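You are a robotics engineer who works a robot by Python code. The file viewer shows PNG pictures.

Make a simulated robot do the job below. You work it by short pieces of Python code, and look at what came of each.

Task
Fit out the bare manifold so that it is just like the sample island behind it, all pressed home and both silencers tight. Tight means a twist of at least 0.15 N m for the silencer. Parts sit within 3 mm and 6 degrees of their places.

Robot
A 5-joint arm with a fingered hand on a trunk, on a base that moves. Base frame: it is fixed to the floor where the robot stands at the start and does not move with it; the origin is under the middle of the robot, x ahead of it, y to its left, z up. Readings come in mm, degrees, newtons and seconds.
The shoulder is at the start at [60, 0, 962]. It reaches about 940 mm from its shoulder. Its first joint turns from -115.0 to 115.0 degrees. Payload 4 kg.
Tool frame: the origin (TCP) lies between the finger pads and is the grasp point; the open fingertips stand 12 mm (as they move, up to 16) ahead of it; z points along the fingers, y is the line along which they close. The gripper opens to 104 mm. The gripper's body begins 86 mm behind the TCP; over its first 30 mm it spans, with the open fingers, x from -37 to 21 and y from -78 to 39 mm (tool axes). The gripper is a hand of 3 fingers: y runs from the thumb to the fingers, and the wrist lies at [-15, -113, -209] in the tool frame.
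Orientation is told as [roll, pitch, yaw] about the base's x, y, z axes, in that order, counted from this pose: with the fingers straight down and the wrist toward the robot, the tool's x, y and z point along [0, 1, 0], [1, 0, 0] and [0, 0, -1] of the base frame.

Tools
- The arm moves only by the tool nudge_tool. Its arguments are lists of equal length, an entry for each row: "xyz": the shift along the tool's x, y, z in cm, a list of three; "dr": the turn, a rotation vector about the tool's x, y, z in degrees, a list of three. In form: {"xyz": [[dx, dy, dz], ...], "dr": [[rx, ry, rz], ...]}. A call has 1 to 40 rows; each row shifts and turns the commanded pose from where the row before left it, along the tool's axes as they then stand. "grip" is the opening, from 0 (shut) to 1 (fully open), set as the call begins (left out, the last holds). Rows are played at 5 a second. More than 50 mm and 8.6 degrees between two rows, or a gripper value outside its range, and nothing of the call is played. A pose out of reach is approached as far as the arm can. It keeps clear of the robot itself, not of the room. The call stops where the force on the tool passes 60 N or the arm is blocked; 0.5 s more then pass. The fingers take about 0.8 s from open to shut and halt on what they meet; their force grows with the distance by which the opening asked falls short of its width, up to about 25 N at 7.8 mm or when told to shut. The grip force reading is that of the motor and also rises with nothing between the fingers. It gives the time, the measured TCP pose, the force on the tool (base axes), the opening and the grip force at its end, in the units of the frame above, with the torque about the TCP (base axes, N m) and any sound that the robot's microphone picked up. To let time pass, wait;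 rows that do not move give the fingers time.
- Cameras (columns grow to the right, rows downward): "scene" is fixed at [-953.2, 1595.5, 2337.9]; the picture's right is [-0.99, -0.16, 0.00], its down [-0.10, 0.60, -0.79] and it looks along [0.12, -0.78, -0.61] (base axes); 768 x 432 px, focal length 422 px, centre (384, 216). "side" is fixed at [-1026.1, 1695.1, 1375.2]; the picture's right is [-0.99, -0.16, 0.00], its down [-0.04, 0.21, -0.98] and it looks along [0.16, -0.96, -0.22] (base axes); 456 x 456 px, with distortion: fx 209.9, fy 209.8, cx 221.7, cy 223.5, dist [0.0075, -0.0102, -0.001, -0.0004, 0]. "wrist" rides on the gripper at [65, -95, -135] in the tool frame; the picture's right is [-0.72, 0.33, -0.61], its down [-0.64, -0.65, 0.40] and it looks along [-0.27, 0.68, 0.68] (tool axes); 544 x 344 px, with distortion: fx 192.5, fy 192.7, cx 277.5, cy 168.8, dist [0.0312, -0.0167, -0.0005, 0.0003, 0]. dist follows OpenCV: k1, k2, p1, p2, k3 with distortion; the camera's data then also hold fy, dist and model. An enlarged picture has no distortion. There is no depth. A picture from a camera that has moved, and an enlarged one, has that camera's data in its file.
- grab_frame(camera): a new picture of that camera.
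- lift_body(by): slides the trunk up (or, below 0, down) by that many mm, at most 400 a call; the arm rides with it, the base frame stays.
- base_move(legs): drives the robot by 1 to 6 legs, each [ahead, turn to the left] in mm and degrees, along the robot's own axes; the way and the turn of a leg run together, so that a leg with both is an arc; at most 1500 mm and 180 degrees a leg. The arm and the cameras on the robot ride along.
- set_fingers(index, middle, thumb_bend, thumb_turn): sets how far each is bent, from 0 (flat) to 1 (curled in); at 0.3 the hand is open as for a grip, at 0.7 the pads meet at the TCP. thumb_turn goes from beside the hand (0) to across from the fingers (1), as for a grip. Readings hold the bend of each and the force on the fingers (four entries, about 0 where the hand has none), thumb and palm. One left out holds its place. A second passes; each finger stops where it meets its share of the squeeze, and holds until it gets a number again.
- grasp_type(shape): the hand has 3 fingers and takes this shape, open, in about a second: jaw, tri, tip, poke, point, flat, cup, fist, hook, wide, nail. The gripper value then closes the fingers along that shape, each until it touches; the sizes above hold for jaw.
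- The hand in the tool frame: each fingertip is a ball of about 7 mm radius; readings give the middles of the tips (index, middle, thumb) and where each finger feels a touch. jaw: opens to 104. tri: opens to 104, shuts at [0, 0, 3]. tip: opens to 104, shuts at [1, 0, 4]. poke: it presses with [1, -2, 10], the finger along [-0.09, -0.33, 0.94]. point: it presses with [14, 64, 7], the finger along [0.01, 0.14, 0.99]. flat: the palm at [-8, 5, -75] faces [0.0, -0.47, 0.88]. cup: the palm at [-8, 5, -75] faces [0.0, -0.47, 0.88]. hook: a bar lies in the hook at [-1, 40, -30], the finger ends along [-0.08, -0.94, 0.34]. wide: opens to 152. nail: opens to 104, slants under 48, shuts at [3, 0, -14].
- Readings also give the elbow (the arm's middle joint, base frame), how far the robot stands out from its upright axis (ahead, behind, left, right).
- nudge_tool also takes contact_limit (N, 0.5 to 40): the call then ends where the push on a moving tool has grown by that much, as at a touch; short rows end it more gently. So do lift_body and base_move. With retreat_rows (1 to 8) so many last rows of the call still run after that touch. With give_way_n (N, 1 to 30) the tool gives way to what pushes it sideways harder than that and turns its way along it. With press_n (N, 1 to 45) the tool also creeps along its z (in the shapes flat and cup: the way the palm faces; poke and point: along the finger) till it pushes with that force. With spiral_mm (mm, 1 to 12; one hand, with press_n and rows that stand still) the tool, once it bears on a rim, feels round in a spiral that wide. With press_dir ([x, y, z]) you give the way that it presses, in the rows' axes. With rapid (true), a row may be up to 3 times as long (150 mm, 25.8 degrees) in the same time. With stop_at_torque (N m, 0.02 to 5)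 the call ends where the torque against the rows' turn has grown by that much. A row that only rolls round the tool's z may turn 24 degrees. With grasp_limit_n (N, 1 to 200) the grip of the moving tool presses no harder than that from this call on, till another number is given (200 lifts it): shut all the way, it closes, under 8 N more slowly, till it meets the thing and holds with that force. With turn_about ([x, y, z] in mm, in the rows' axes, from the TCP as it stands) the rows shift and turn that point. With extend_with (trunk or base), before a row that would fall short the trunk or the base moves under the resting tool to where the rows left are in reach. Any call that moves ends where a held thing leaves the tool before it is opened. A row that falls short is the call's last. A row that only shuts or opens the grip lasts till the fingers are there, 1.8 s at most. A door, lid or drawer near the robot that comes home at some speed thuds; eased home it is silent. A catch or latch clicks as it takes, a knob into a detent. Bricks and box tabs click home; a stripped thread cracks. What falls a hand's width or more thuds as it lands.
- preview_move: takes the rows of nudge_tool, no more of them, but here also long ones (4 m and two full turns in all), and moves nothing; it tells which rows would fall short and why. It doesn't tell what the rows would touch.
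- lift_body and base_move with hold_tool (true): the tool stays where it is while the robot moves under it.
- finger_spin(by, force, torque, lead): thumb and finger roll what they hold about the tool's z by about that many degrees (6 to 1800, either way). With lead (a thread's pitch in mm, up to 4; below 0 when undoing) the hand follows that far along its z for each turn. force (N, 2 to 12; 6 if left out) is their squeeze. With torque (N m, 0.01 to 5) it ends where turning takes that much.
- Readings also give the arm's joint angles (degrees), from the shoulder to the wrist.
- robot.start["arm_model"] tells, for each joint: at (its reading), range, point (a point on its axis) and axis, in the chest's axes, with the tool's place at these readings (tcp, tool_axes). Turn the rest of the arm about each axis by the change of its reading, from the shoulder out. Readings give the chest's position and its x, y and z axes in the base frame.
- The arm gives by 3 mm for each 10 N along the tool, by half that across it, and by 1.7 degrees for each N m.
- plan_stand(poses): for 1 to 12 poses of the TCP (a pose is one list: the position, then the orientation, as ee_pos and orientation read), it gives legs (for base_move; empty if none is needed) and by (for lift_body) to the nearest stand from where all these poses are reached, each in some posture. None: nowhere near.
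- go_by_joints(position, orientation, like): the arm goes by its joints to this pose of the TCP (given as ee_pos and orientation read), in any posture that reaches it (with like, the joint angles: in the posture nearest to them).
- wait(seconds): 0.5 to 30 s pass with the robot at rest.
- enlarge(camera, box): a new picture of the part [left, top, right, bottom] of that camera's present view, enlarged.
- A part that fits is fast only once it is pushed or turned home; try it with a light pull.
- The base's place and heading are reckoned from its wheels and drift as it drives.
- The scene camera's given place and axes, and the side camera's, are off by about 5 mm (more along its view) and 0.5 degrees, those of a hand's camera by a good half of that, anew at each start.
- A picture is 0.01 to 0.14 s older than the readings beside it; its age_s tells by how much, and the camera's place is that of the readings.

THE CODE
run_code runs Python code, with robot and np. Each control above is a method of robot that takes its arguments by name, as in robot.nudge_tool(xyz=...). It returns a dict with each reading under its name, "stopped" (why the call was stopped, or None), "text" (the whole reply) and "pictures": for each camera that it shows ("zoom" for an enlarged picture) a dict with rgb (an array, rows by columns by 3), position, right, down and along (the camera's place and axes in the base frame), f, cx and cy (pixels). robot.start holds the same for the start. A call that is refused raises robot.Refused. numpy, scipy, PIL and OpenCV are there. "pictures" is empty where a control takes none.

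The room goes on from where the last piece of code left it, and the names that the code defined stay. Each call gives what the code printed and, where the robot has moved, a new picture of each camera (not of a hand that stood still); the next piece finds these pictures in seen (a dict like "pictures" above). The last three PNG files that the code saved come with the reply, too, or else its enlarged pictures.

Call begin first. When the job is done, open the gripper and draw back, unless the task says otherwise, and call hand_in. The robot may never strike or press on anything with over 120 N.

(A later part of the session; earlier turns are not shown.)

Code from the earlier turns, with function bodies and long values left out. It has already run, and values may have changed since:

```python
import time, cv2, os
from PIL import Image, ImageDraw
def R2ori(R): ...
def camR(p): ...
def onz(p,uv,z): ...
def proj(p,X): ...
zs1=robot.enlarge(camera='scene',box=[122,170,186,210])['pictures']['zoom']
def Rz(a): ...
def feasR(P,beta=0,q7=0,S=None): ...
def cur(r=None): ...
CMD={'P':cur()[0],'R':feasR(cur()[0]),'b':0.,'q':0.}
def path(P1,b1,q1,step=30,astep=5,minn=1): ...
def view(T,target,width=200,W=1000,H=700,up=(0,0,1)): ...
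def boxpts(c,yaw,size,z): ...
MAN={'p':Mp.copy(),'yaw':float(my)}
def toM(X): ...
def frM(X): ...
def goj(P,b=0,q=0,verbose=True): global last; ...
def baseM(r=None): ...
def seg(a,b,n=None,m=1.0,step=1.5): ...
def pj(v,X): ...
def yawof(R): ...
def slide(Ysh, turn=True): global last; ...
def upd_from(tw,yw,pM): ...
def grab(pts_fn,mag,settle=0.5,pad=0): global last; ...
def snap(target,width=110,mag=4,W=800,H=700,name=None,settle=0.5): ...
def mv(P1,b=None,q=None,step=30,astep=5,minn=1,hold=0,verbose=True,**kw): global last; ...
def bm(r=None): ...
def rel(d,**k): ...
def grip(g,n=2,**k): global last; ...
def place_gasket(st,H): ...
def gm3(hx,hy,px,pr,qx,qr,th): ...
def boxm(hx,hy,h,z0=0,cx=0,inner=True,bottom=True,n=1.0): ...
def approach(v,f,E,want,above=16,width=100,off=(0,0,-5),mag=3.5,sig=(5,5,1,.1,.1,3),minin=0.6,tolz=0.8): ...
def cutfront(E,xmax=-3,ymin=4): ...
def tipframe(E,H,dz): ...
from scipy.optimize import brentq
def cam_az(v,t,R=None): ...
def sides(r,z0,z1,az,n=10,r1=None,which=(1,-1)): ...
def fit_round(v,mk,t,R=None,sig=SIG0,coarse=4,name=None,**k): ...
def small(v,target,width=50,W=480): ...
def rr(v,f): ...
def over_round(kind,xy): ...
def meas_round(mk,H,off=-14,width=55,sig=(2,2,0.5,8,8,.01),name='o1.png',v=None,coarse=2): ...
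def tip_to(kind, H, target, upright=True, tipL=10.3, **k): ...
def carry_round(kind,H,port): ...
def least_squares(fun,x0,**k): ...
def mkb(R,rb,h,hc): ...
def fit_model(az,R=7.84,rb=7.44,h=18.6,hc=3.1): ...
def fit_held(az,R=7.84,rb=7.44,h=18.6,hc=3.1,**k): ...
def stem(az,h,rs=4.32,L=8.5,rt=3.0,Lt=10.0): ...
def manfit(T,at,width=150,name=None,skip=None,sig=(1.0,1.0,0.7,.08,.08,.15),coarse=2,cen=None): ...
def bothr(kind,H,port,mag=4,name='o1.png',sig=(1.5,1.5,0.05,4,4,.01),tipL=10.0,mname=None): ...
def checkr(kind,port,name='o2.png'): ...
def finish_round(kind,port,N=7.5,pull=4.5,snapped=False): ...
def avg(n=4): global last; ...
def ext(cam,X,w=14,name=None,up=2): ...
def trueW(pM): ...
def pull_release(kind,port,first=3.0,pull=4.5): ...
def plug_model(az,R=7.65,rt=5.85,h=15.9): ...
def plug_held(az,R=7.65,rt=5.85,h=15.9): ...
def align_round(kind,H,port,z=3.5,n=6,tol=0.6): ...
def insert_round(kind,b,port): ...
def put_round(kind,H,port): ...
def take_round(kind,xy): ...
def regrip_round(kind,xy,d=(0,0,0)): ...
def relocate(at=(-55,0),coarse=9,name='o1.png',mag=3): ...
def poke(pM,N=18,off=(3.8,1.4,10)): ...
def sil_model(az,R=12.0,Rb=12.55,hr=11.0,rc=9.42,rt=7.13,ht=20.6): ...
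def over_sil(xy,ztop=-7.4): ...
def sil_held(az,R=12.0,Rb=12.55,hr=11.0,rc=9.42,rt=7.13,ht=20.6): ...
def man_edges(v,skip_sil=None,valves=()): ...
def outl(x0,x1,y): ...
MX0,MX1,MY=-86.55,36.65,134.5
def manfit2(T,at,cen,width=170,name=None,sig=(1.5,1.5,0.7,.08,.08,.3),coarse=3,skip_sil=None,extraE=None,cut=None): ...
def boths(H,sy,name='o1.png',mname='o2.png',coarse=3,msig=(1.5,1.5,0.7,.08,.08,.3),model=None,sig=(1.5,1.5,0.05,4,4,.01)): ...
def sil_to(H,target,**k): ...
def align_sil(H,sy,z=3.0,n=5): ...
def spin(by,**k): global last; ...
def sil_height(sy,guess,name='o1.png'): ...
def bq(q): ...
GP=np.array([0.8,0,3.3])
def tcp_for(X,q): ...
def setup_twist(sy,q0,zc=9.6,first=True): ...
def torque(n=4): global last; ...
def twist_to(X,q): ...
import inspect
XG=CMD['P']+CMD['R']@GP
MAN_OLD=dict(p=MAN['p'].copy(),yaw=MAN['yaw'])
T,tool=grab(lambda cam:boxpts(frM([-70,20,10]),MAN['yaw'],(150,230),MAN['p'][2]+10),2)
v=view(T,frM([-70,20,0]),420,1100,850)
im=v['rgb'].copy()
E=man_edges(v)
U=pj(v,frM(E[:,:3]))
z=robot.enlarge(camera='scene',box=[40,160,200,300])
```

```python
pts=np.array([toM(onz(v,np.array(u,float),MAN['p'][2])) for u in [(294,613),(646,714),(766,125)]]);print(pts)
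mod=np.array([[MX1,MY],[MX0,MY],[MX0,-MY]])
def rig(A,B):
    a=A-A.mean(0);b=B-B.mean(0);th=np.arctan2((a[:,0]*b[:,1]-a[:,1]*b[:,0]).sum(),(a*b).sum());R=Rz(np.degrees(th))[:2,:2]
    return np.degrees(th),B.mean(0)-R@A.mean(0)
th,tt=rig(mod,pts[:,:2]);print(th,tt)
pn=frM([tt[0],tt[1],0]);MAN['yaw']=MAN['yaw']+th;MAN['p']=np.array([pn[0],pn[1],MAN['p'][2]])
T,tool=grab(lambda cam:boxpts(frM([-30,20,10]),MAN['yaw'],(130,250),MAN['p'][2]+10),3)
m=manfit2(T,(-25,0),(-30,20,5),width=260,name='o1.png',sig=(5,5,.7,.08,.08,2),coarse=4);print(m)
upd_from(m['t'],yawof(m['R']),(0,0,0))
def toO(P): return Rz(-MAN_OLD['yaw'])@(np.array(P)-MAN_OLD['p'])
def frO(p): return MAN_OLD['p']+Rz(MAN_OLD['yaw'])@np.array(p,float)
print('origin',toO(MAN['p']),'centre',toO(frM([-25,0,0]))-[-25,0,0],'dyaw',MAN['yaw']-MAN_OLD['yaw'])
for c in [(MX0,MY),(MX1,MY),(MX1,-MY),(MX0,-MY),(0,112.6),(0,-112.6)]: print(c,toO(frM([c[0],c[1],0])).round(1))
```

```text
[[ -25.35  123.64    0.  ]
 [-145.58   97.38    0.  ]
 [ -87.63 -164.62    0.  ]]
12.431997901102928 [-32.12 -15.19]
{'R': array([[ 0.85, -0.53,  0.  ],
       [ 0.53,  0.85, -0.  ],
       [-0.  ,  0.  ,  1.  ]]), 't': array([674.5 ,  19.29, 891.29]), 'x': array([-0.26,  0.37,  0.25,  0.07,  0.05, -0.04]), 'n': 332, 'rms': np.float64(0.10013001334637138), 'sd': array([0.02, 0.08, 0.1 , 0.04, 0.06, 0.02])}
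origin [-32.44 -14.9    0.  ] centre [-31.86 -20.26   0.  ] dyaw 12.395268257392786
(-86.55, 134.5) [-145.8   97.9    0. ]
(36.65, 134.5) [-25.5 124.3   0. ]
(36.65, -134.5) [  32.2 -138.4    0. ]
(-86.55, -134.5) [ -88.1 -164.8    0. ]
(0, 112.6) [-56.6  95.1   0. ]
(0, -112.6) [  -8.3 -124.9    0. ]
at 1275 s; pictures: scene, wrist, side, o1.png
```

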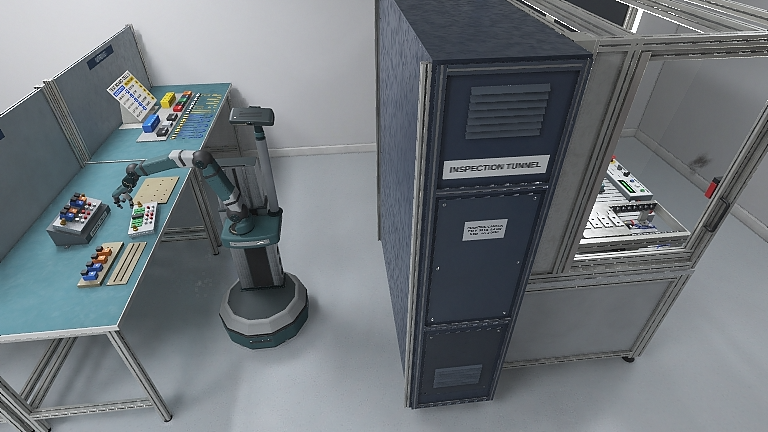

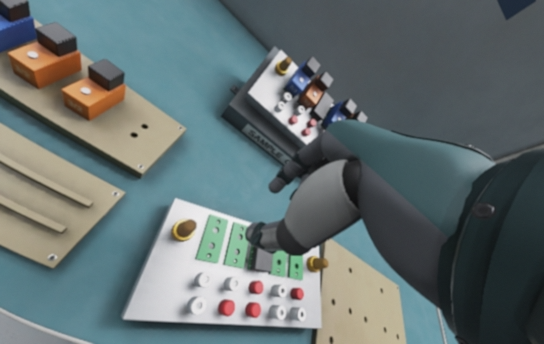

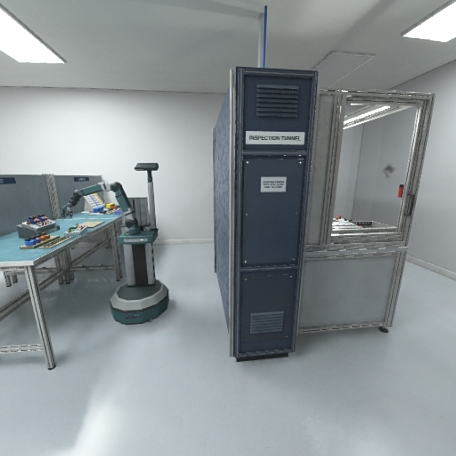

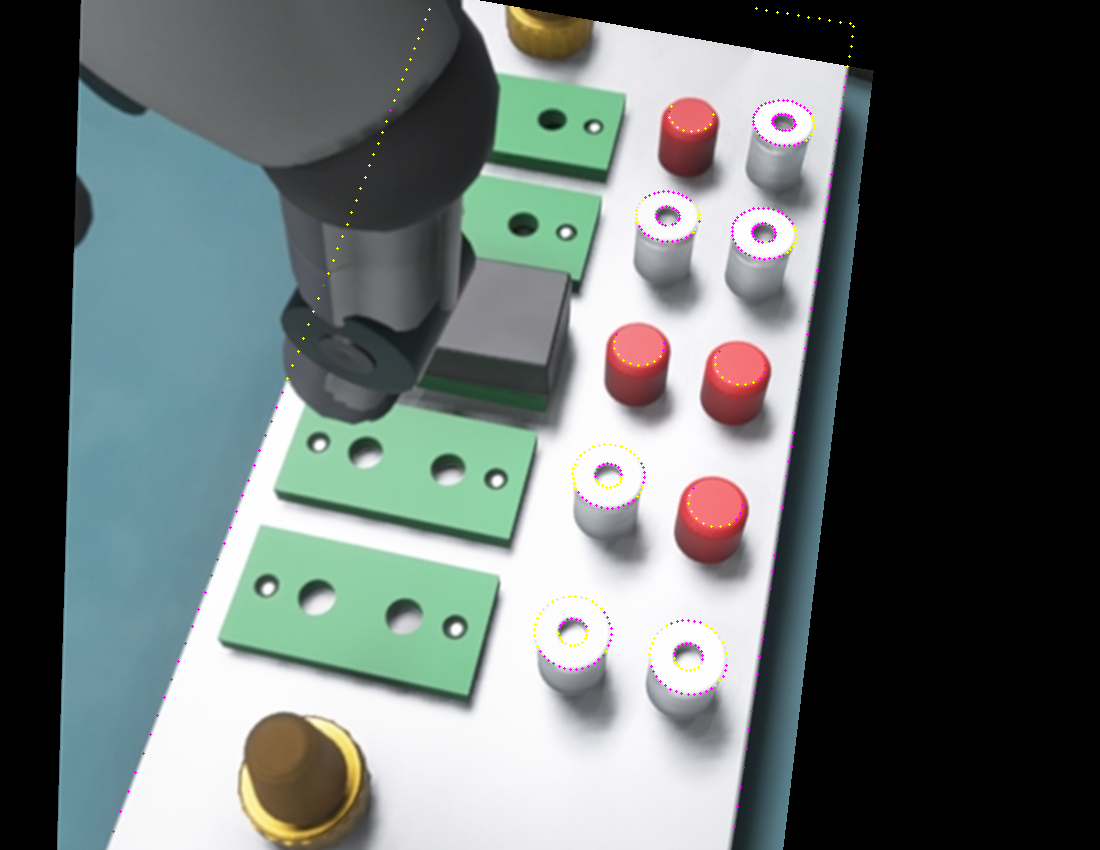

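```python
REL=dict(t=toO(MAN['p']),yaw=MAN['yaw']-MAN_OLD['yaw'])
def syncO():
    MAN_OLD['yaw']=MAN['yaw']-REL['yaw'];MAN_OLD['p']=MAN['p']-Rz(MAN_OLD['yaw'])@REL['t']
def slideO(Y):
    keep=dict(MAN);MAN.update(MAN_OLD)
    try: slide(Y,turn=False)
    finally: MAN.update(keep)
def locate2(cen=(-30,0,5),width=260,coarse=10,name='o1.png',mag=3,sig=(10,10,.7,.08,.08,2),size=(130,250),at=(-25,0),extraE=None):
    T,tool=grab(lambda cam:boxpts(frM(cen),MAN['yaw'],size,MAN['p'][2]+10),mag)
    m=manfit2(T,at,cen,width=width,name=name,sig=sig,coarse=coarse,extraE=extraE);print('loc',m['x'].round(2),m['n'],'%.2f'%m['rms'])
    a=np.array([at[0],at[1],0.]);upd_from(m['R']@a+m['t'],yawof(m['R']),a);return m
slideO(-45)
goj(frM([0,40,120]),0,0,verbose=False);bm()
m=locate2();syncO()
last=robot.grasp_type(shape='wide');bm();print(last['fingertips'])
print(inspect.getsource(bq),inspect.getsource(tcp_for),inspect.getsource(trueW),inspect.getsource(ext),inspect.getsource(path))
```

```text
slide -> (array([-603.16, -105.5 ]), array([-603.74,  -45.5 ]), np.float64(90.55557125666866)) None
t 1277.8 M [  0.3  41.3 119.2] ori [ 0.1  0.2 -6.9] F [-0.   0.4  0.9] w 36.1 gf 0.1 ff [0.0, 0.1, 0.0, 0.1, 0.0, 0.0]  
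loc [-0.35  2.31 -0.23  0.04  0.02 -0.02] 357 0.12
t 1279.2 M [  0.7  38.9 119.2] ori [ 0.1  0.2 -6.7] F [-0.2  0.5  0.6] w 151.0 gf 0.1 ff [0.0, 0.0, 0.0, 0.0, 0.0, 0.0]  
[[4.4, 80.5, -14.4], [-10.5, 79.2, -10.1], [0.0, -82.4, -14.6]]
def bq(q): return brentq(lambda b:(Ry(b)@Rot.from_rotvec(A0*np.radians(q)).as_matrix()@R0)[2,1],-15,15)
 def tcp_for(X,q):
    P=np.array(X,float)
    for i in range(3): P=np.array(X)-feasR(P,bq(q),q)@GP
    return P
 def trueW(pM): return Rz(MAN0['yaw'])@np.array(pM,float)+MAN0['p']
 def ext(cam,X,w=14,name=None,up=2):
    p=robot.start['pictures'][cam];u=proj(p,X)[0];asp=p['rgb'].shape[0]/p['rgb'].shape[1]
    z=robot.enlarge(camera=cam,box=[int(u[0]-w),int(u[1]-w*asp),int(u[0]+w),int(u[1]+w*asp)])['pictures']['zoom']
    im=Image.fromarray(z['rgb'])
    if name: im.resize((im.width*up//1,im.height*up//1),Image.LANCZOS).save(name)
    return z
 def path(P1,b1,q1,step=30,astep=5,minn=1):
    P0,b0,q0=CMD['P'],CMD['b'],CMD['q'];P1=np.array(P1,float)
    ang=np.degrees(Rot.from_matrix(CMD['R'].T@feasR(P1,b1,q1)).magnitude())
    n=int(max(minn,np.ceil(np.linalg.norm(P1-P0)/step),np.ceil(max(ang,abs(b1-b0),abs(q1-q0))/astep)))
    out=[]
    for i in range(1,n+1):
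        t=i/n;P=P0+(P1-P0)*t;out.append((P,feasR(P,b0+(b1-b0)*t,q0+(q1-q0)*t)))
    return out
at 1279 s; pictures: scene, wrist, side, o1.png
```

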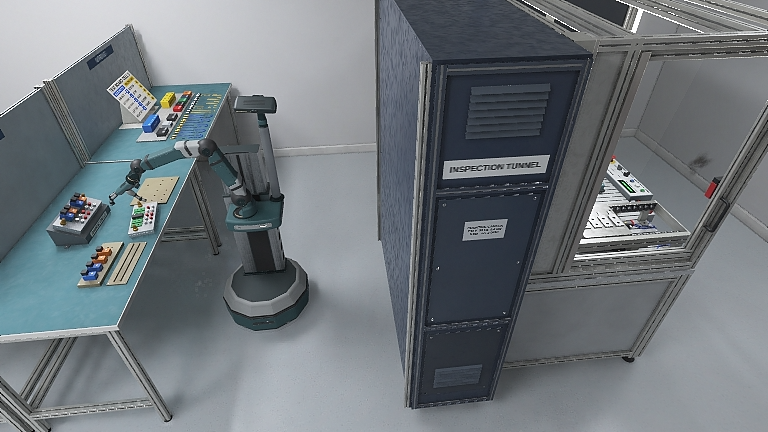

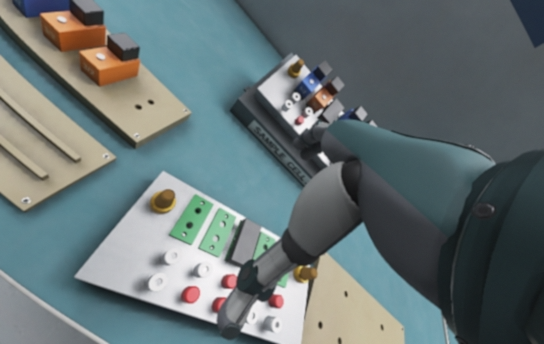

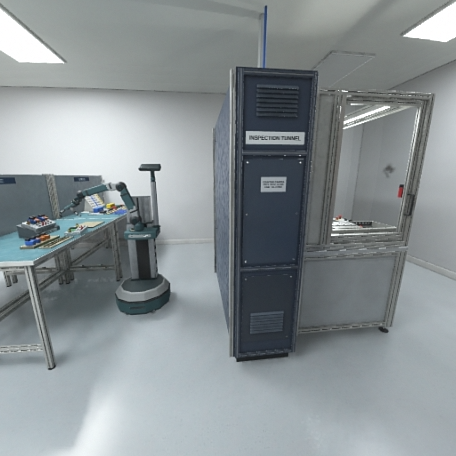

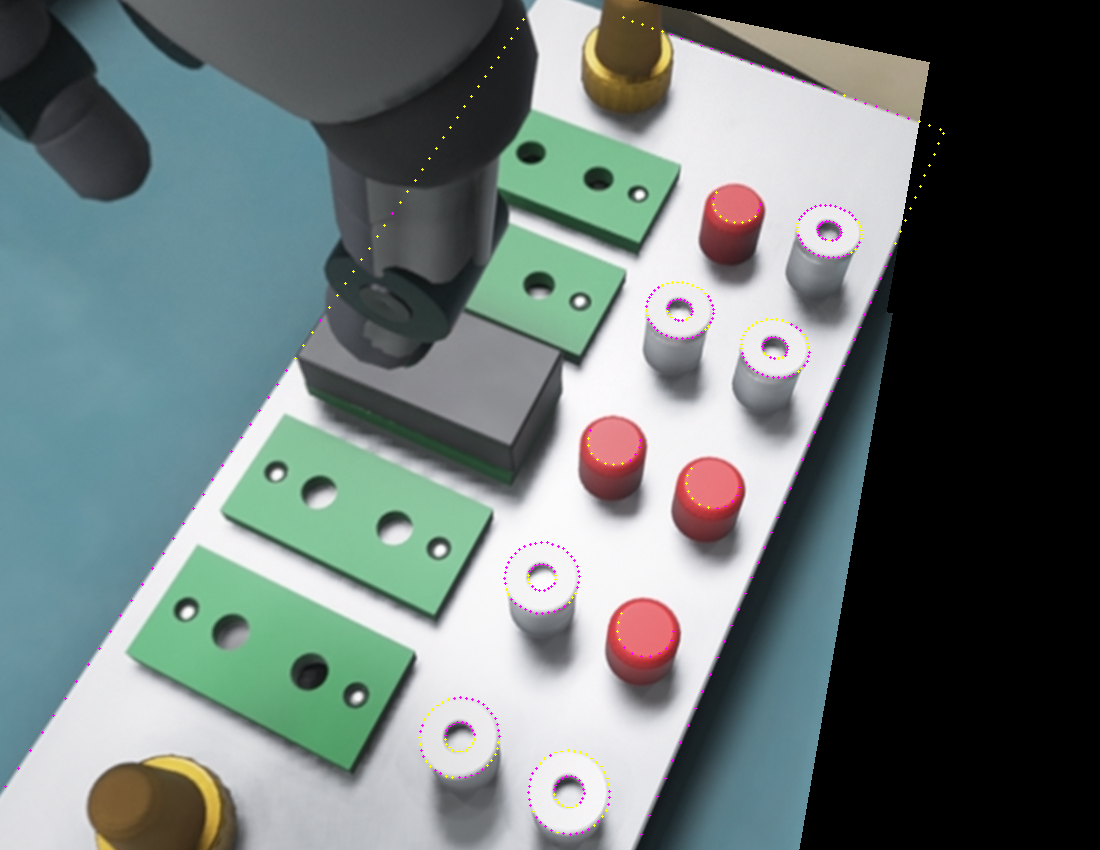

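```python
def tipsavg(n=4):
    global last
    A=[]
    for i in range(n):
        last=robot.wait(seconds=0.5);A.append(last['fingertips'])
    return np.mean(A,0)
for g in (0.8,0.92):
    grip(g,n=2);print(g,tipsavg().round(1).tolist())
def qfor(P,yawW):
    return brentq(lambda q:R2ori(feasR(P,bq(q),q))[2]-yawW,-35,35)
Pg=frM([-25,55.35,50]);qg=qfor(Pg,MAN['yaw']);print(qg,qfor(frO([-25,55.35,0]),MAN_OLD['yaw']))
goj(Pg,bq(qg),qg,verbose=False);bm()
v=snap(frM([-25,55,10]),260,2.5,1000,800,name='o1.png')
z=ext('scene',trueW([-50,40,30]),w=45,name='o2.png',up=1)
```

```text
t 1280.9 M [  0.7  38.9 119.2] ori [ 0.1  0.2 -6.8] F [0.  0.1 0.2] w 120.4 gf 0.0 ff [0.0, 0.1, 0.0, 0.0, 0.0, 0.0]  
0.8 [[5.5, 67.6, -1.6], [-11.4, 68.8, -0.7], [-0.1, -68.0, -3.3]]
t 1283.9 M [  0.6  38.9 119.2] ori [ 0.1  0.2 -6.8] F [ 0.  -0.1  0.1] w 140.2 gf 0.0 ff [0.0, 0.1, 0.0, 0.1, 0.0, 0.0]  
0.92 [[5.9, 75.4, -8.6], [-10.8, 76.7, -7.8], [0.1, -77.6, -8.5]]
-6.059714921971114 10.198818488203042
t 1287.0 M [-24.8  55.8  50.3] ori [-3.7 -0.2  0.2] F [-0.3  0.6 -0.5] w 140.2 gf 0.1 ff [0.0, 0.0, 0.1, 0.0, 0.1, 0.0]
at 1287 s; pictures: scene, wrist, side, o1.png, o2.png
```

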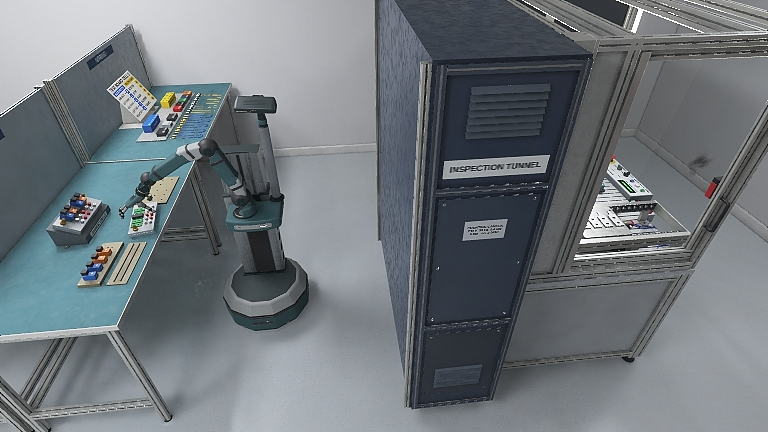

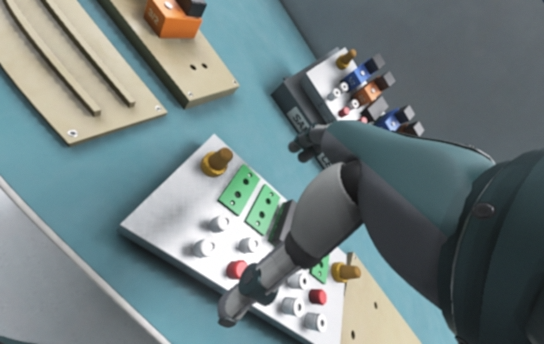

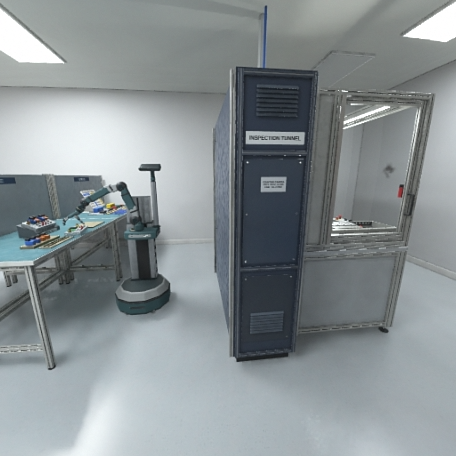

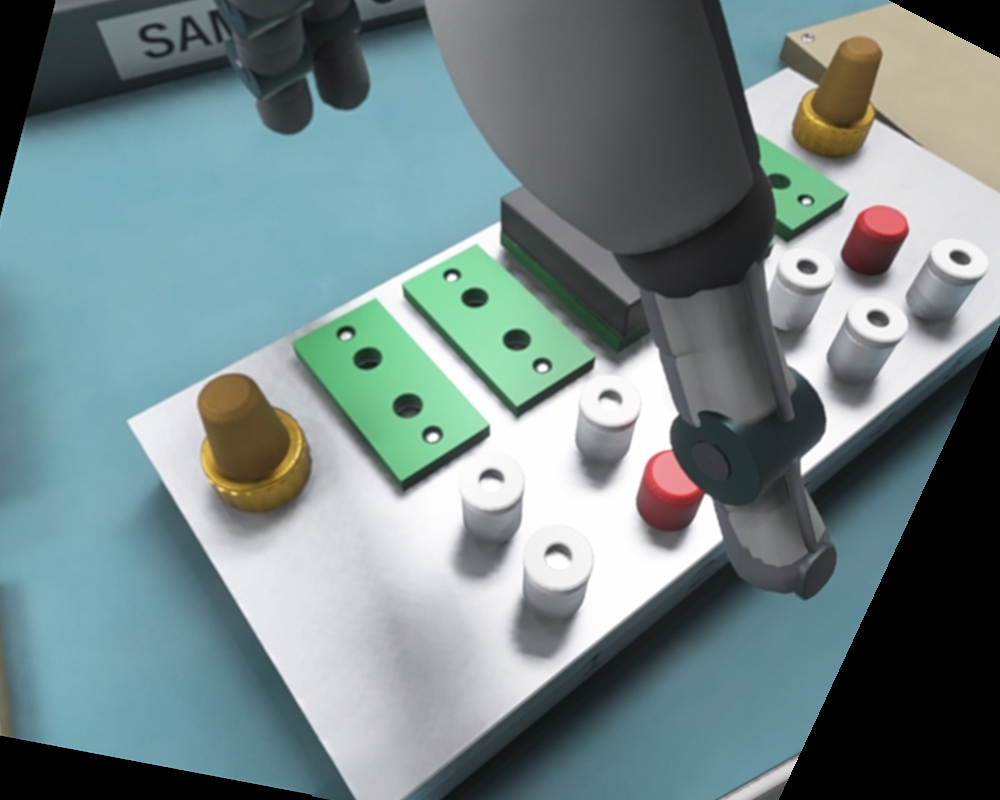

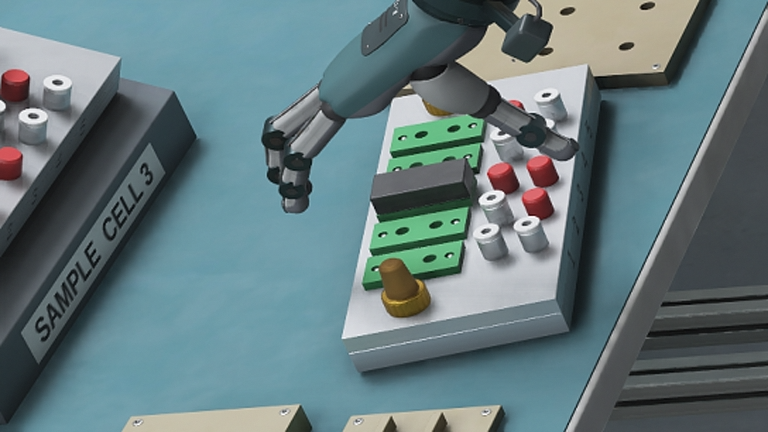

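```python
rel([0,0,60],step=15)
last=robot.grasp_type(shape='jaw');print(tipsavg(2))
slideO(50)
goj(frM([-40,60,120]),0,0,verbose=False);bm()
m=locate2();syncO()
FP=np.array([-2.5,59,3.5])
def pose_for(X,yawW,G):
    P=np.array(X,float);q=0
    for i in range(5):
        q=qfor(P,yawW);P=np.array(X)-feasR(P,bq(q),q)@G
    return P,bq(q),q
P,b,q=pose_for(frM([-86.55-7-7,110,40]),MAN['yaw'],FP);print(toO(P),b,q)
goj(P,b,q,verbose=False);bm()
P,b,q=pose_for(frM([-86.55-7-7,110,-7]),MAN['yaw'],FP)
r=mv(P,b,q,step=5,contact_limit=3)
v=snap(frM([-90,110,5]),150,3,900,700,name='o1.png')
z=ext('scene',trueW([-130,80,10]),w=40,name='o2.png',up=1)
```

```text
t 1288.7 M [-25.2  55.1 110.1] ori [-3.7  0.   0.1] F [-1.  -1.2 -0.2] w 140.2 gf 0.2 ff [0.1, 0.0, 0.1, 0.0, 0.1, 0.0]  
[[  6.1  58.1   3.9]
 [-11.3  59.1   3.9]
 [ -0.5 -59.6   2.3]]
slide -> (array([-604.72,  -14.38]), array([-605.38,   45.62]), np.float64(90.62765060360036)) None
t 1293.8 M [-39.2  59.4 119.8] ori [  0.    0.3 -15.2] F [-0.3  0.9  0.5] w 102.3 gf 0.0 ff [0.0, 0.0, 0.0, 0.0, 0.0, 0.0]  
loc [-0.19 -0.8   0.1  -0.03  0.03  0.14] 305 0.09
[-212.53   61.22   43.08] -0.8605905640266899 -14.219840299549857
t 1295.9 M [-160.   114.    43.2] ori [-8.5  0.  -0.1] F [-0.4  0.9 -0.6] w 102.3 gf 0.0 ff [0.1, 0.0, 0.0, 0.0, 0.0, 0.0]  
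t 1298.3 M [-159.2  113.1   -3.6] ori [-8.5  0.  -0.2] F [-0.5 -0.3 -0.6] w 102.3 gf 0.0 ff [0.0, 0.1, 0.0, 0.0, 0.0, 0.0]
at 1299 s; pictures: scene, wrist, side, o1.png, o2.png
```

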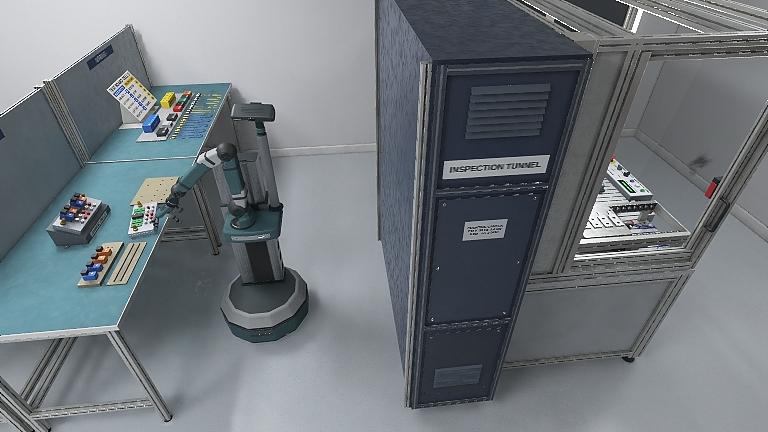

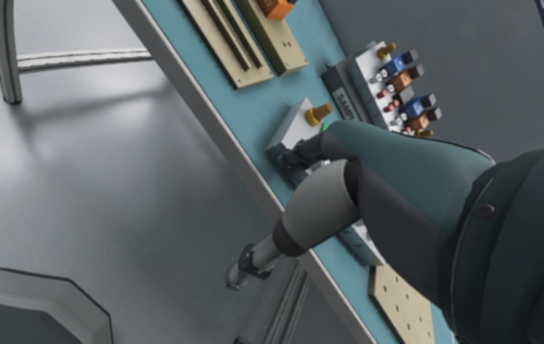

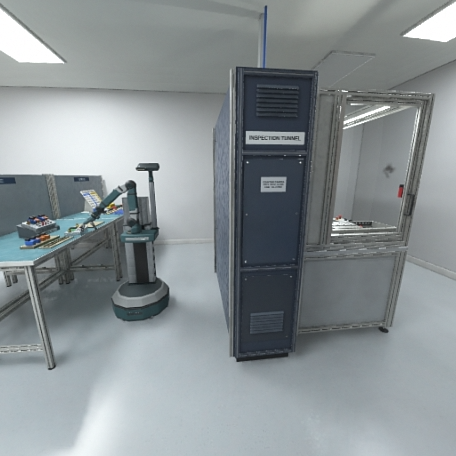

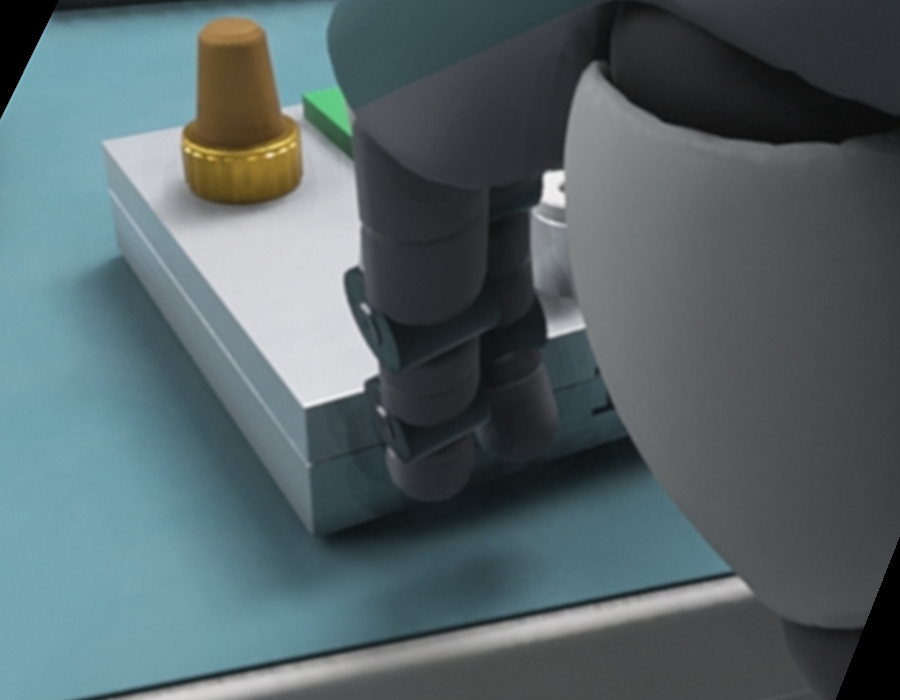

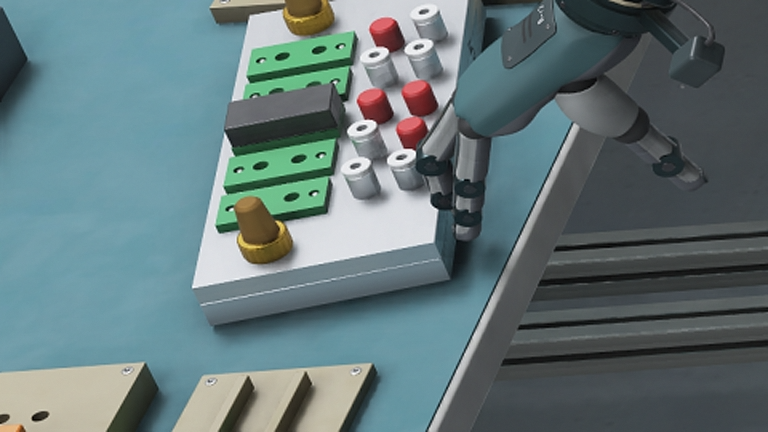

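```python
th0=REL['yaw'];Rr=Rz(th0)[:2,:2];pole=np.linalg.solve(np.eye(2)-Rr,REL['t'][:2]);print(REL,pole)
def man_at(s):
    th=th0*(1-s);R=Rz(th);p3=np.r_[pole,0];return R,p3-R@p3
def push_to(s,extraX=0,extraY=0,lim=20):
    R,t=man_at(s);X=frO(R@np.array([-86.55-7+extraX,110+extraY,-7])+t)
    P,b,q=pose_for(X,MAN_OLD['yaw']+th0*(1-s),FP)
    return mv(P,b,q,step=2.5,astep=1,contact_limit=lim)
for s in (0,0.1,0.25,0.5):
    r=push_to(s)
    if r['stopped']: break
def scene_overlay(name='o2.png',w=50):
    z=ext('scene',trueW([-30,0,0]),w=w);im=z['rgb'].copy()
    E=np.vstack([seg((MX0,-MY,0),(MX0,MY,0),step=6),seg((MX1,-MY,0),(MX1,MY,0),step=6),seg((MX0,MY,0),(MX1,MY,0),step=6),seg((MX0,-MY,0),(MX1,-MY,0),step=6)])
    U=proj(z,np.array([trueW(e[:3]) for e in E]))
    for u in U: cv2.circle(im,(int(u[0]),int(u[1])),1,(255,0,255),-1)
    Image.fromarray(im).save(name);return z
z=scene_overlay()
```

```text
{'t': array([-32.44, -14.9 ,   0.  ]), 'yaw': 12.395268257392786} [  52.37 -156.83]
t 1299.8 M [-154.3  113.3   -2.8] ori [-8.4 -0.1 -0.1] F [-2.9  0.2  1.5] w 102.1 gf 0.2 ff [0.0, 2.7, 0.0, 0.0, 0.0, 0.0]  {'touch': [None, [-9.6, 66.3, 0.5], None]}
t 1300.9 M [-149.4  115.3   -2.2] ori [-7.3 -0.4 -1.5] F [-9.7 -1.7  3.9] w 101.4 gf 0.0 ff [1.8, 9.5, 0.0, 0.0, 0.1, 0.1]  {'touch': [[5.0, 63.0, 6.9], [-10.5, 63.1, 1.1], None]}
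t 1302.4 M [-142.3  121.    -1.4] ori [-5.3 -0.7 -3.4] F [-16.1  -0.6   6. ] w 102.5 gf 0.0 ff [1.5, 14.2, 0.0, 0.0, 0.0, 0.0]  {'touch': [[3.7, 66.1, 6.2], [-10.9, 65.7, 0.9], None]}
t 1304.5 M [-128.2  130.8   -1. ] ori [-2.1 -0.7 -6.5] F [-16.8   1.7   7.3] w 104.1 gf 0.1 ff [0.8, 17.0, 0.1, 0.1, 0.1, 0.0]  {'touch': [[1.9, 65.7, 6.4], [-10.9, 66.1, 1.1], None]}
at 1304 s; pictures: scene, wrist, side, o2.png
```

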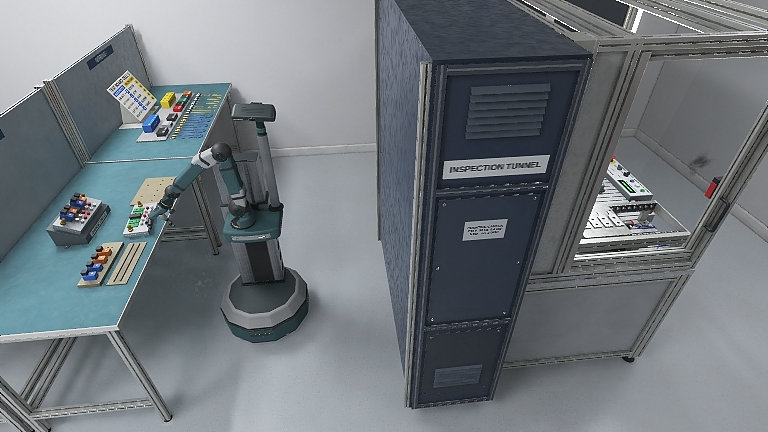

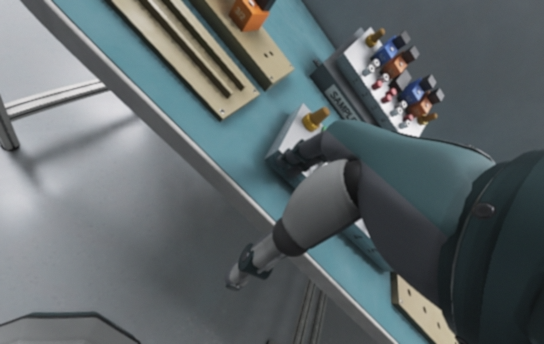

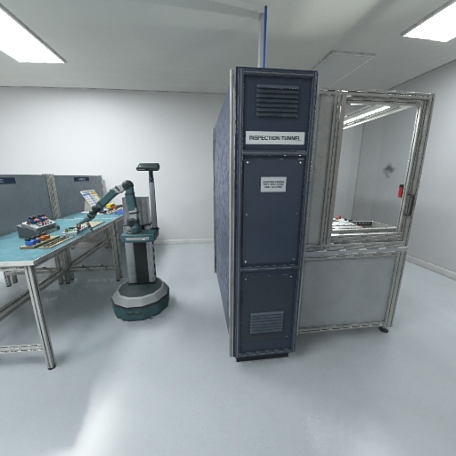

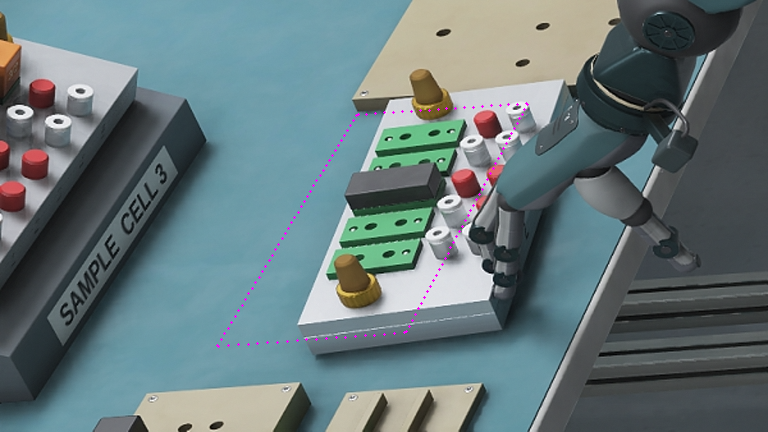

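```python
for s in (0.75,1.0):
    r=push_to(s)
    if r['stopped']: break
rel([-10,0,0],step=3);rel([0,0,70],step=15)
MAN.update(p=MAN_OLD['p'].copy(),yaw=MAN_OLD['yaw'])
goj(frM([-20,60,120]),0,0,verbose=False);bm()
m=locate2(coarse=12)
REL=dict(t=toO(MAN['p']),yaw=MAN['yaw']-MAN_OLD['yaw']);print(REL)
a=robot.start['pictures']['scene']['rgb'];b_=robot.grab_frame(camera='scene')['pictures']['scene']['rgb']
cr=lambda im:cv2.resize(im[195:245,110:170],None,fx=10,fy=10,interpolation=cv2.INTER_CUBIC)
Image.fromarray(np.hstack([cr(a),cr(b_)])).save('o2.png')
print(type(zs1), zs1.keys() if isinstance(zs1,dict) else '')
```

```text
t 1306.6 M [-112.1  139.5   -2. ] ori [ 1.1 -0.7 -9.6] F [-14.5   2.1   6. ] w 101.1 gf 0.0 ff [0.0, 15.5, 0.0, 0.1, 0.0, 0.0]  {'touch': [None, [-10.8, 67.7, -0.3], None]}
t 1308.6 M [-94.2 146.   -1.8] ori [  4.3  -0.8 -12.8] F [-14.2   2.1   4.9] w 101.1 gf 0.0 ff [0.0, 13.8, 0.0, 0.0, 0.0, 0.1]  {'touch': [None, [-10.9, 68.3, -0.1], None]}
t 1309.8 M [-99.1 149.4  -4.3] ori [  4.5  -0.1 -12.9] F [-4.2 -0.5  1.2] w 101.1 gf 0.0 ff [0.0, 3.6, 0.1, 0.0, 0.1, 0.1]  {'touch': [None, [-11.7, 74.2, -3.1], None]}
t 1311.3 M [-99.9 150.1  67. ] ori [  4.5   0.  -12.9] F [ 0.1 -0.3 -0.6] w 96.5 gf 0.1 ff [0.0, 0.0, 0.1, 0.0, 0.0, 0.1]  
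t 1312.8 M [-20.3  59.6 119.3] ori [ 0.   0.2 -0.3] F [-0.6 -0.4 -0.6] w 96.5 gf 0.1 ff [0.0, 0.0, 0.0, 0.1, 0.1, 0.0]  
loc [ -4.93 -15.16  -0.49  -0.01  -0.01  -2.08] 315 0.09
{'t': array([ -4.95, -16.07,   0.  ]), 'yaw': -2.082200800135759}
<class 'dict'> dict_keys(['position', 'right', 'down', 'along', 'f', 'cx', 'cy', 'age_s', 'rgb'])
at 1317 s; pictures: scene, wrist, side, o1.png, o2.png
```

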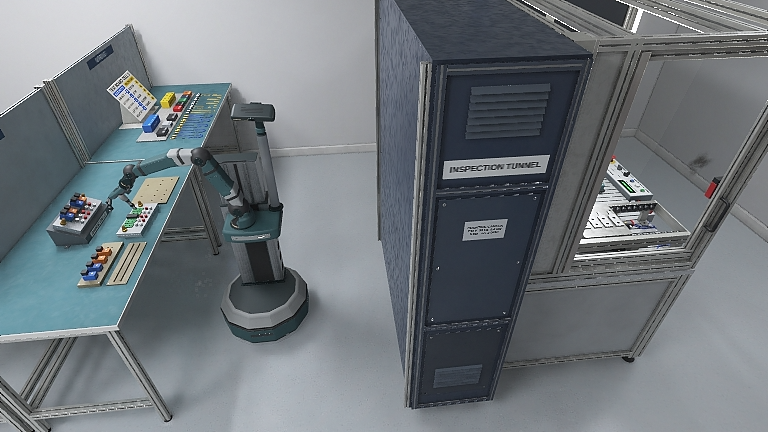

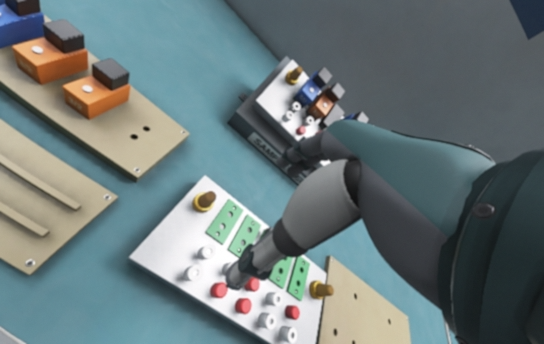

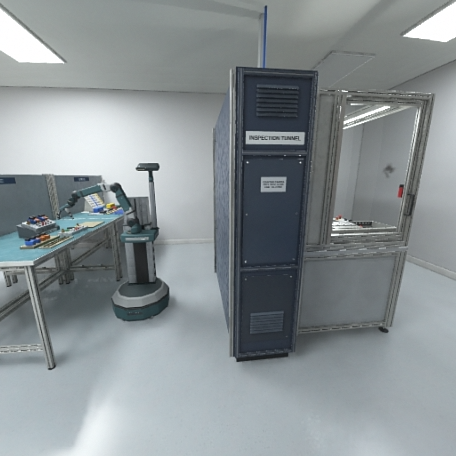

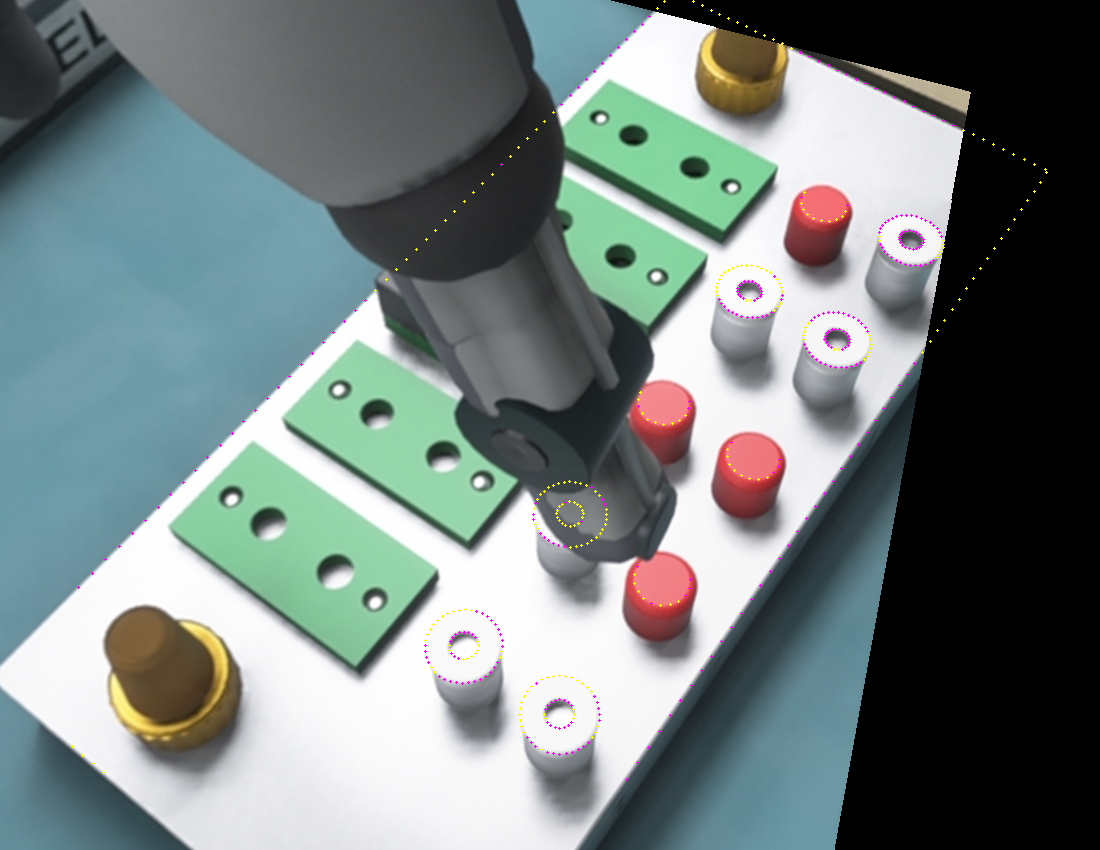

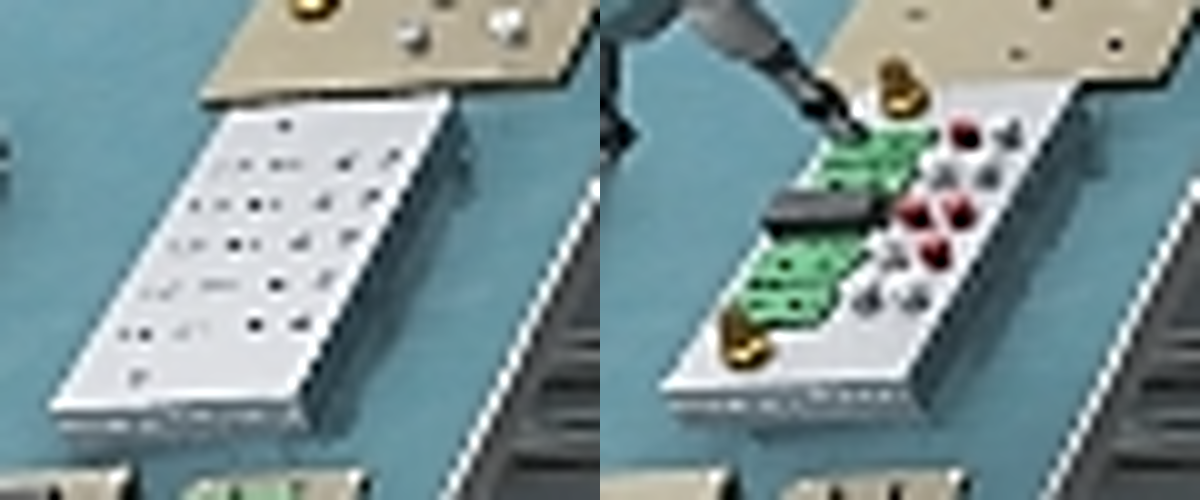

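```python
last=robot.grasp_type(shape='jaw');grip(0.38,n=2);print(tipsavg(3))
print(baseM())
GP_tip=GP.copy();GP=np.array([-1.8,0.8,3.3])
XG=setup_twist(1,-10)
print(sil_height(1,0.8,name='o2.png'))
XG=CMD['P']+CMD['R']@GP;print(toM(XG), toM(cur()[0]+cur()[1]@GP))
```

```text
t 1321.4 M [-18.2  74.7 119.3] ori [0.  0.  1.8] F [-0.   0.1 -0.1] w 40.1 gf 0.0 ff [0.1, 0.1, 0.0, 0.0, 0.0, 0.1]  
[[  5.8  26.    3.9]
 [-11.2  26.2   3. ]
 [ -0.8 -28.1   2.4]]
(array([-598.12,  -18.57]), array([-600.81,   41.37]), np.float64(92.56747699383868))
0.88 d [ -0.03  -0.25 -31.01]
0.77 d [ -0.14   1.1  -10.66]
0.73 d [ 0.04 -0.69 -1.21]
t 1330.4 M [ -1.6 114.2  12.4] ori [-6.1 -0.1 14. ] F [ 0.1 -0.8 -0.3] w 40.1 gf 0.2 ff [0.0, 0.0, 0.1, 0.1, 0.0, 0.1]  
gap 0.43 xy [ 0.06 -0.04] inl 0.75 in tool [-1.64  0.92  1.29] man n 206
0.4341901835895463
[ -0.13 112.75   8.72] [ -0.33 112.33   9.25]
at 1331 s; pictures: scene, wrist, side, o1.png, o2.png
```

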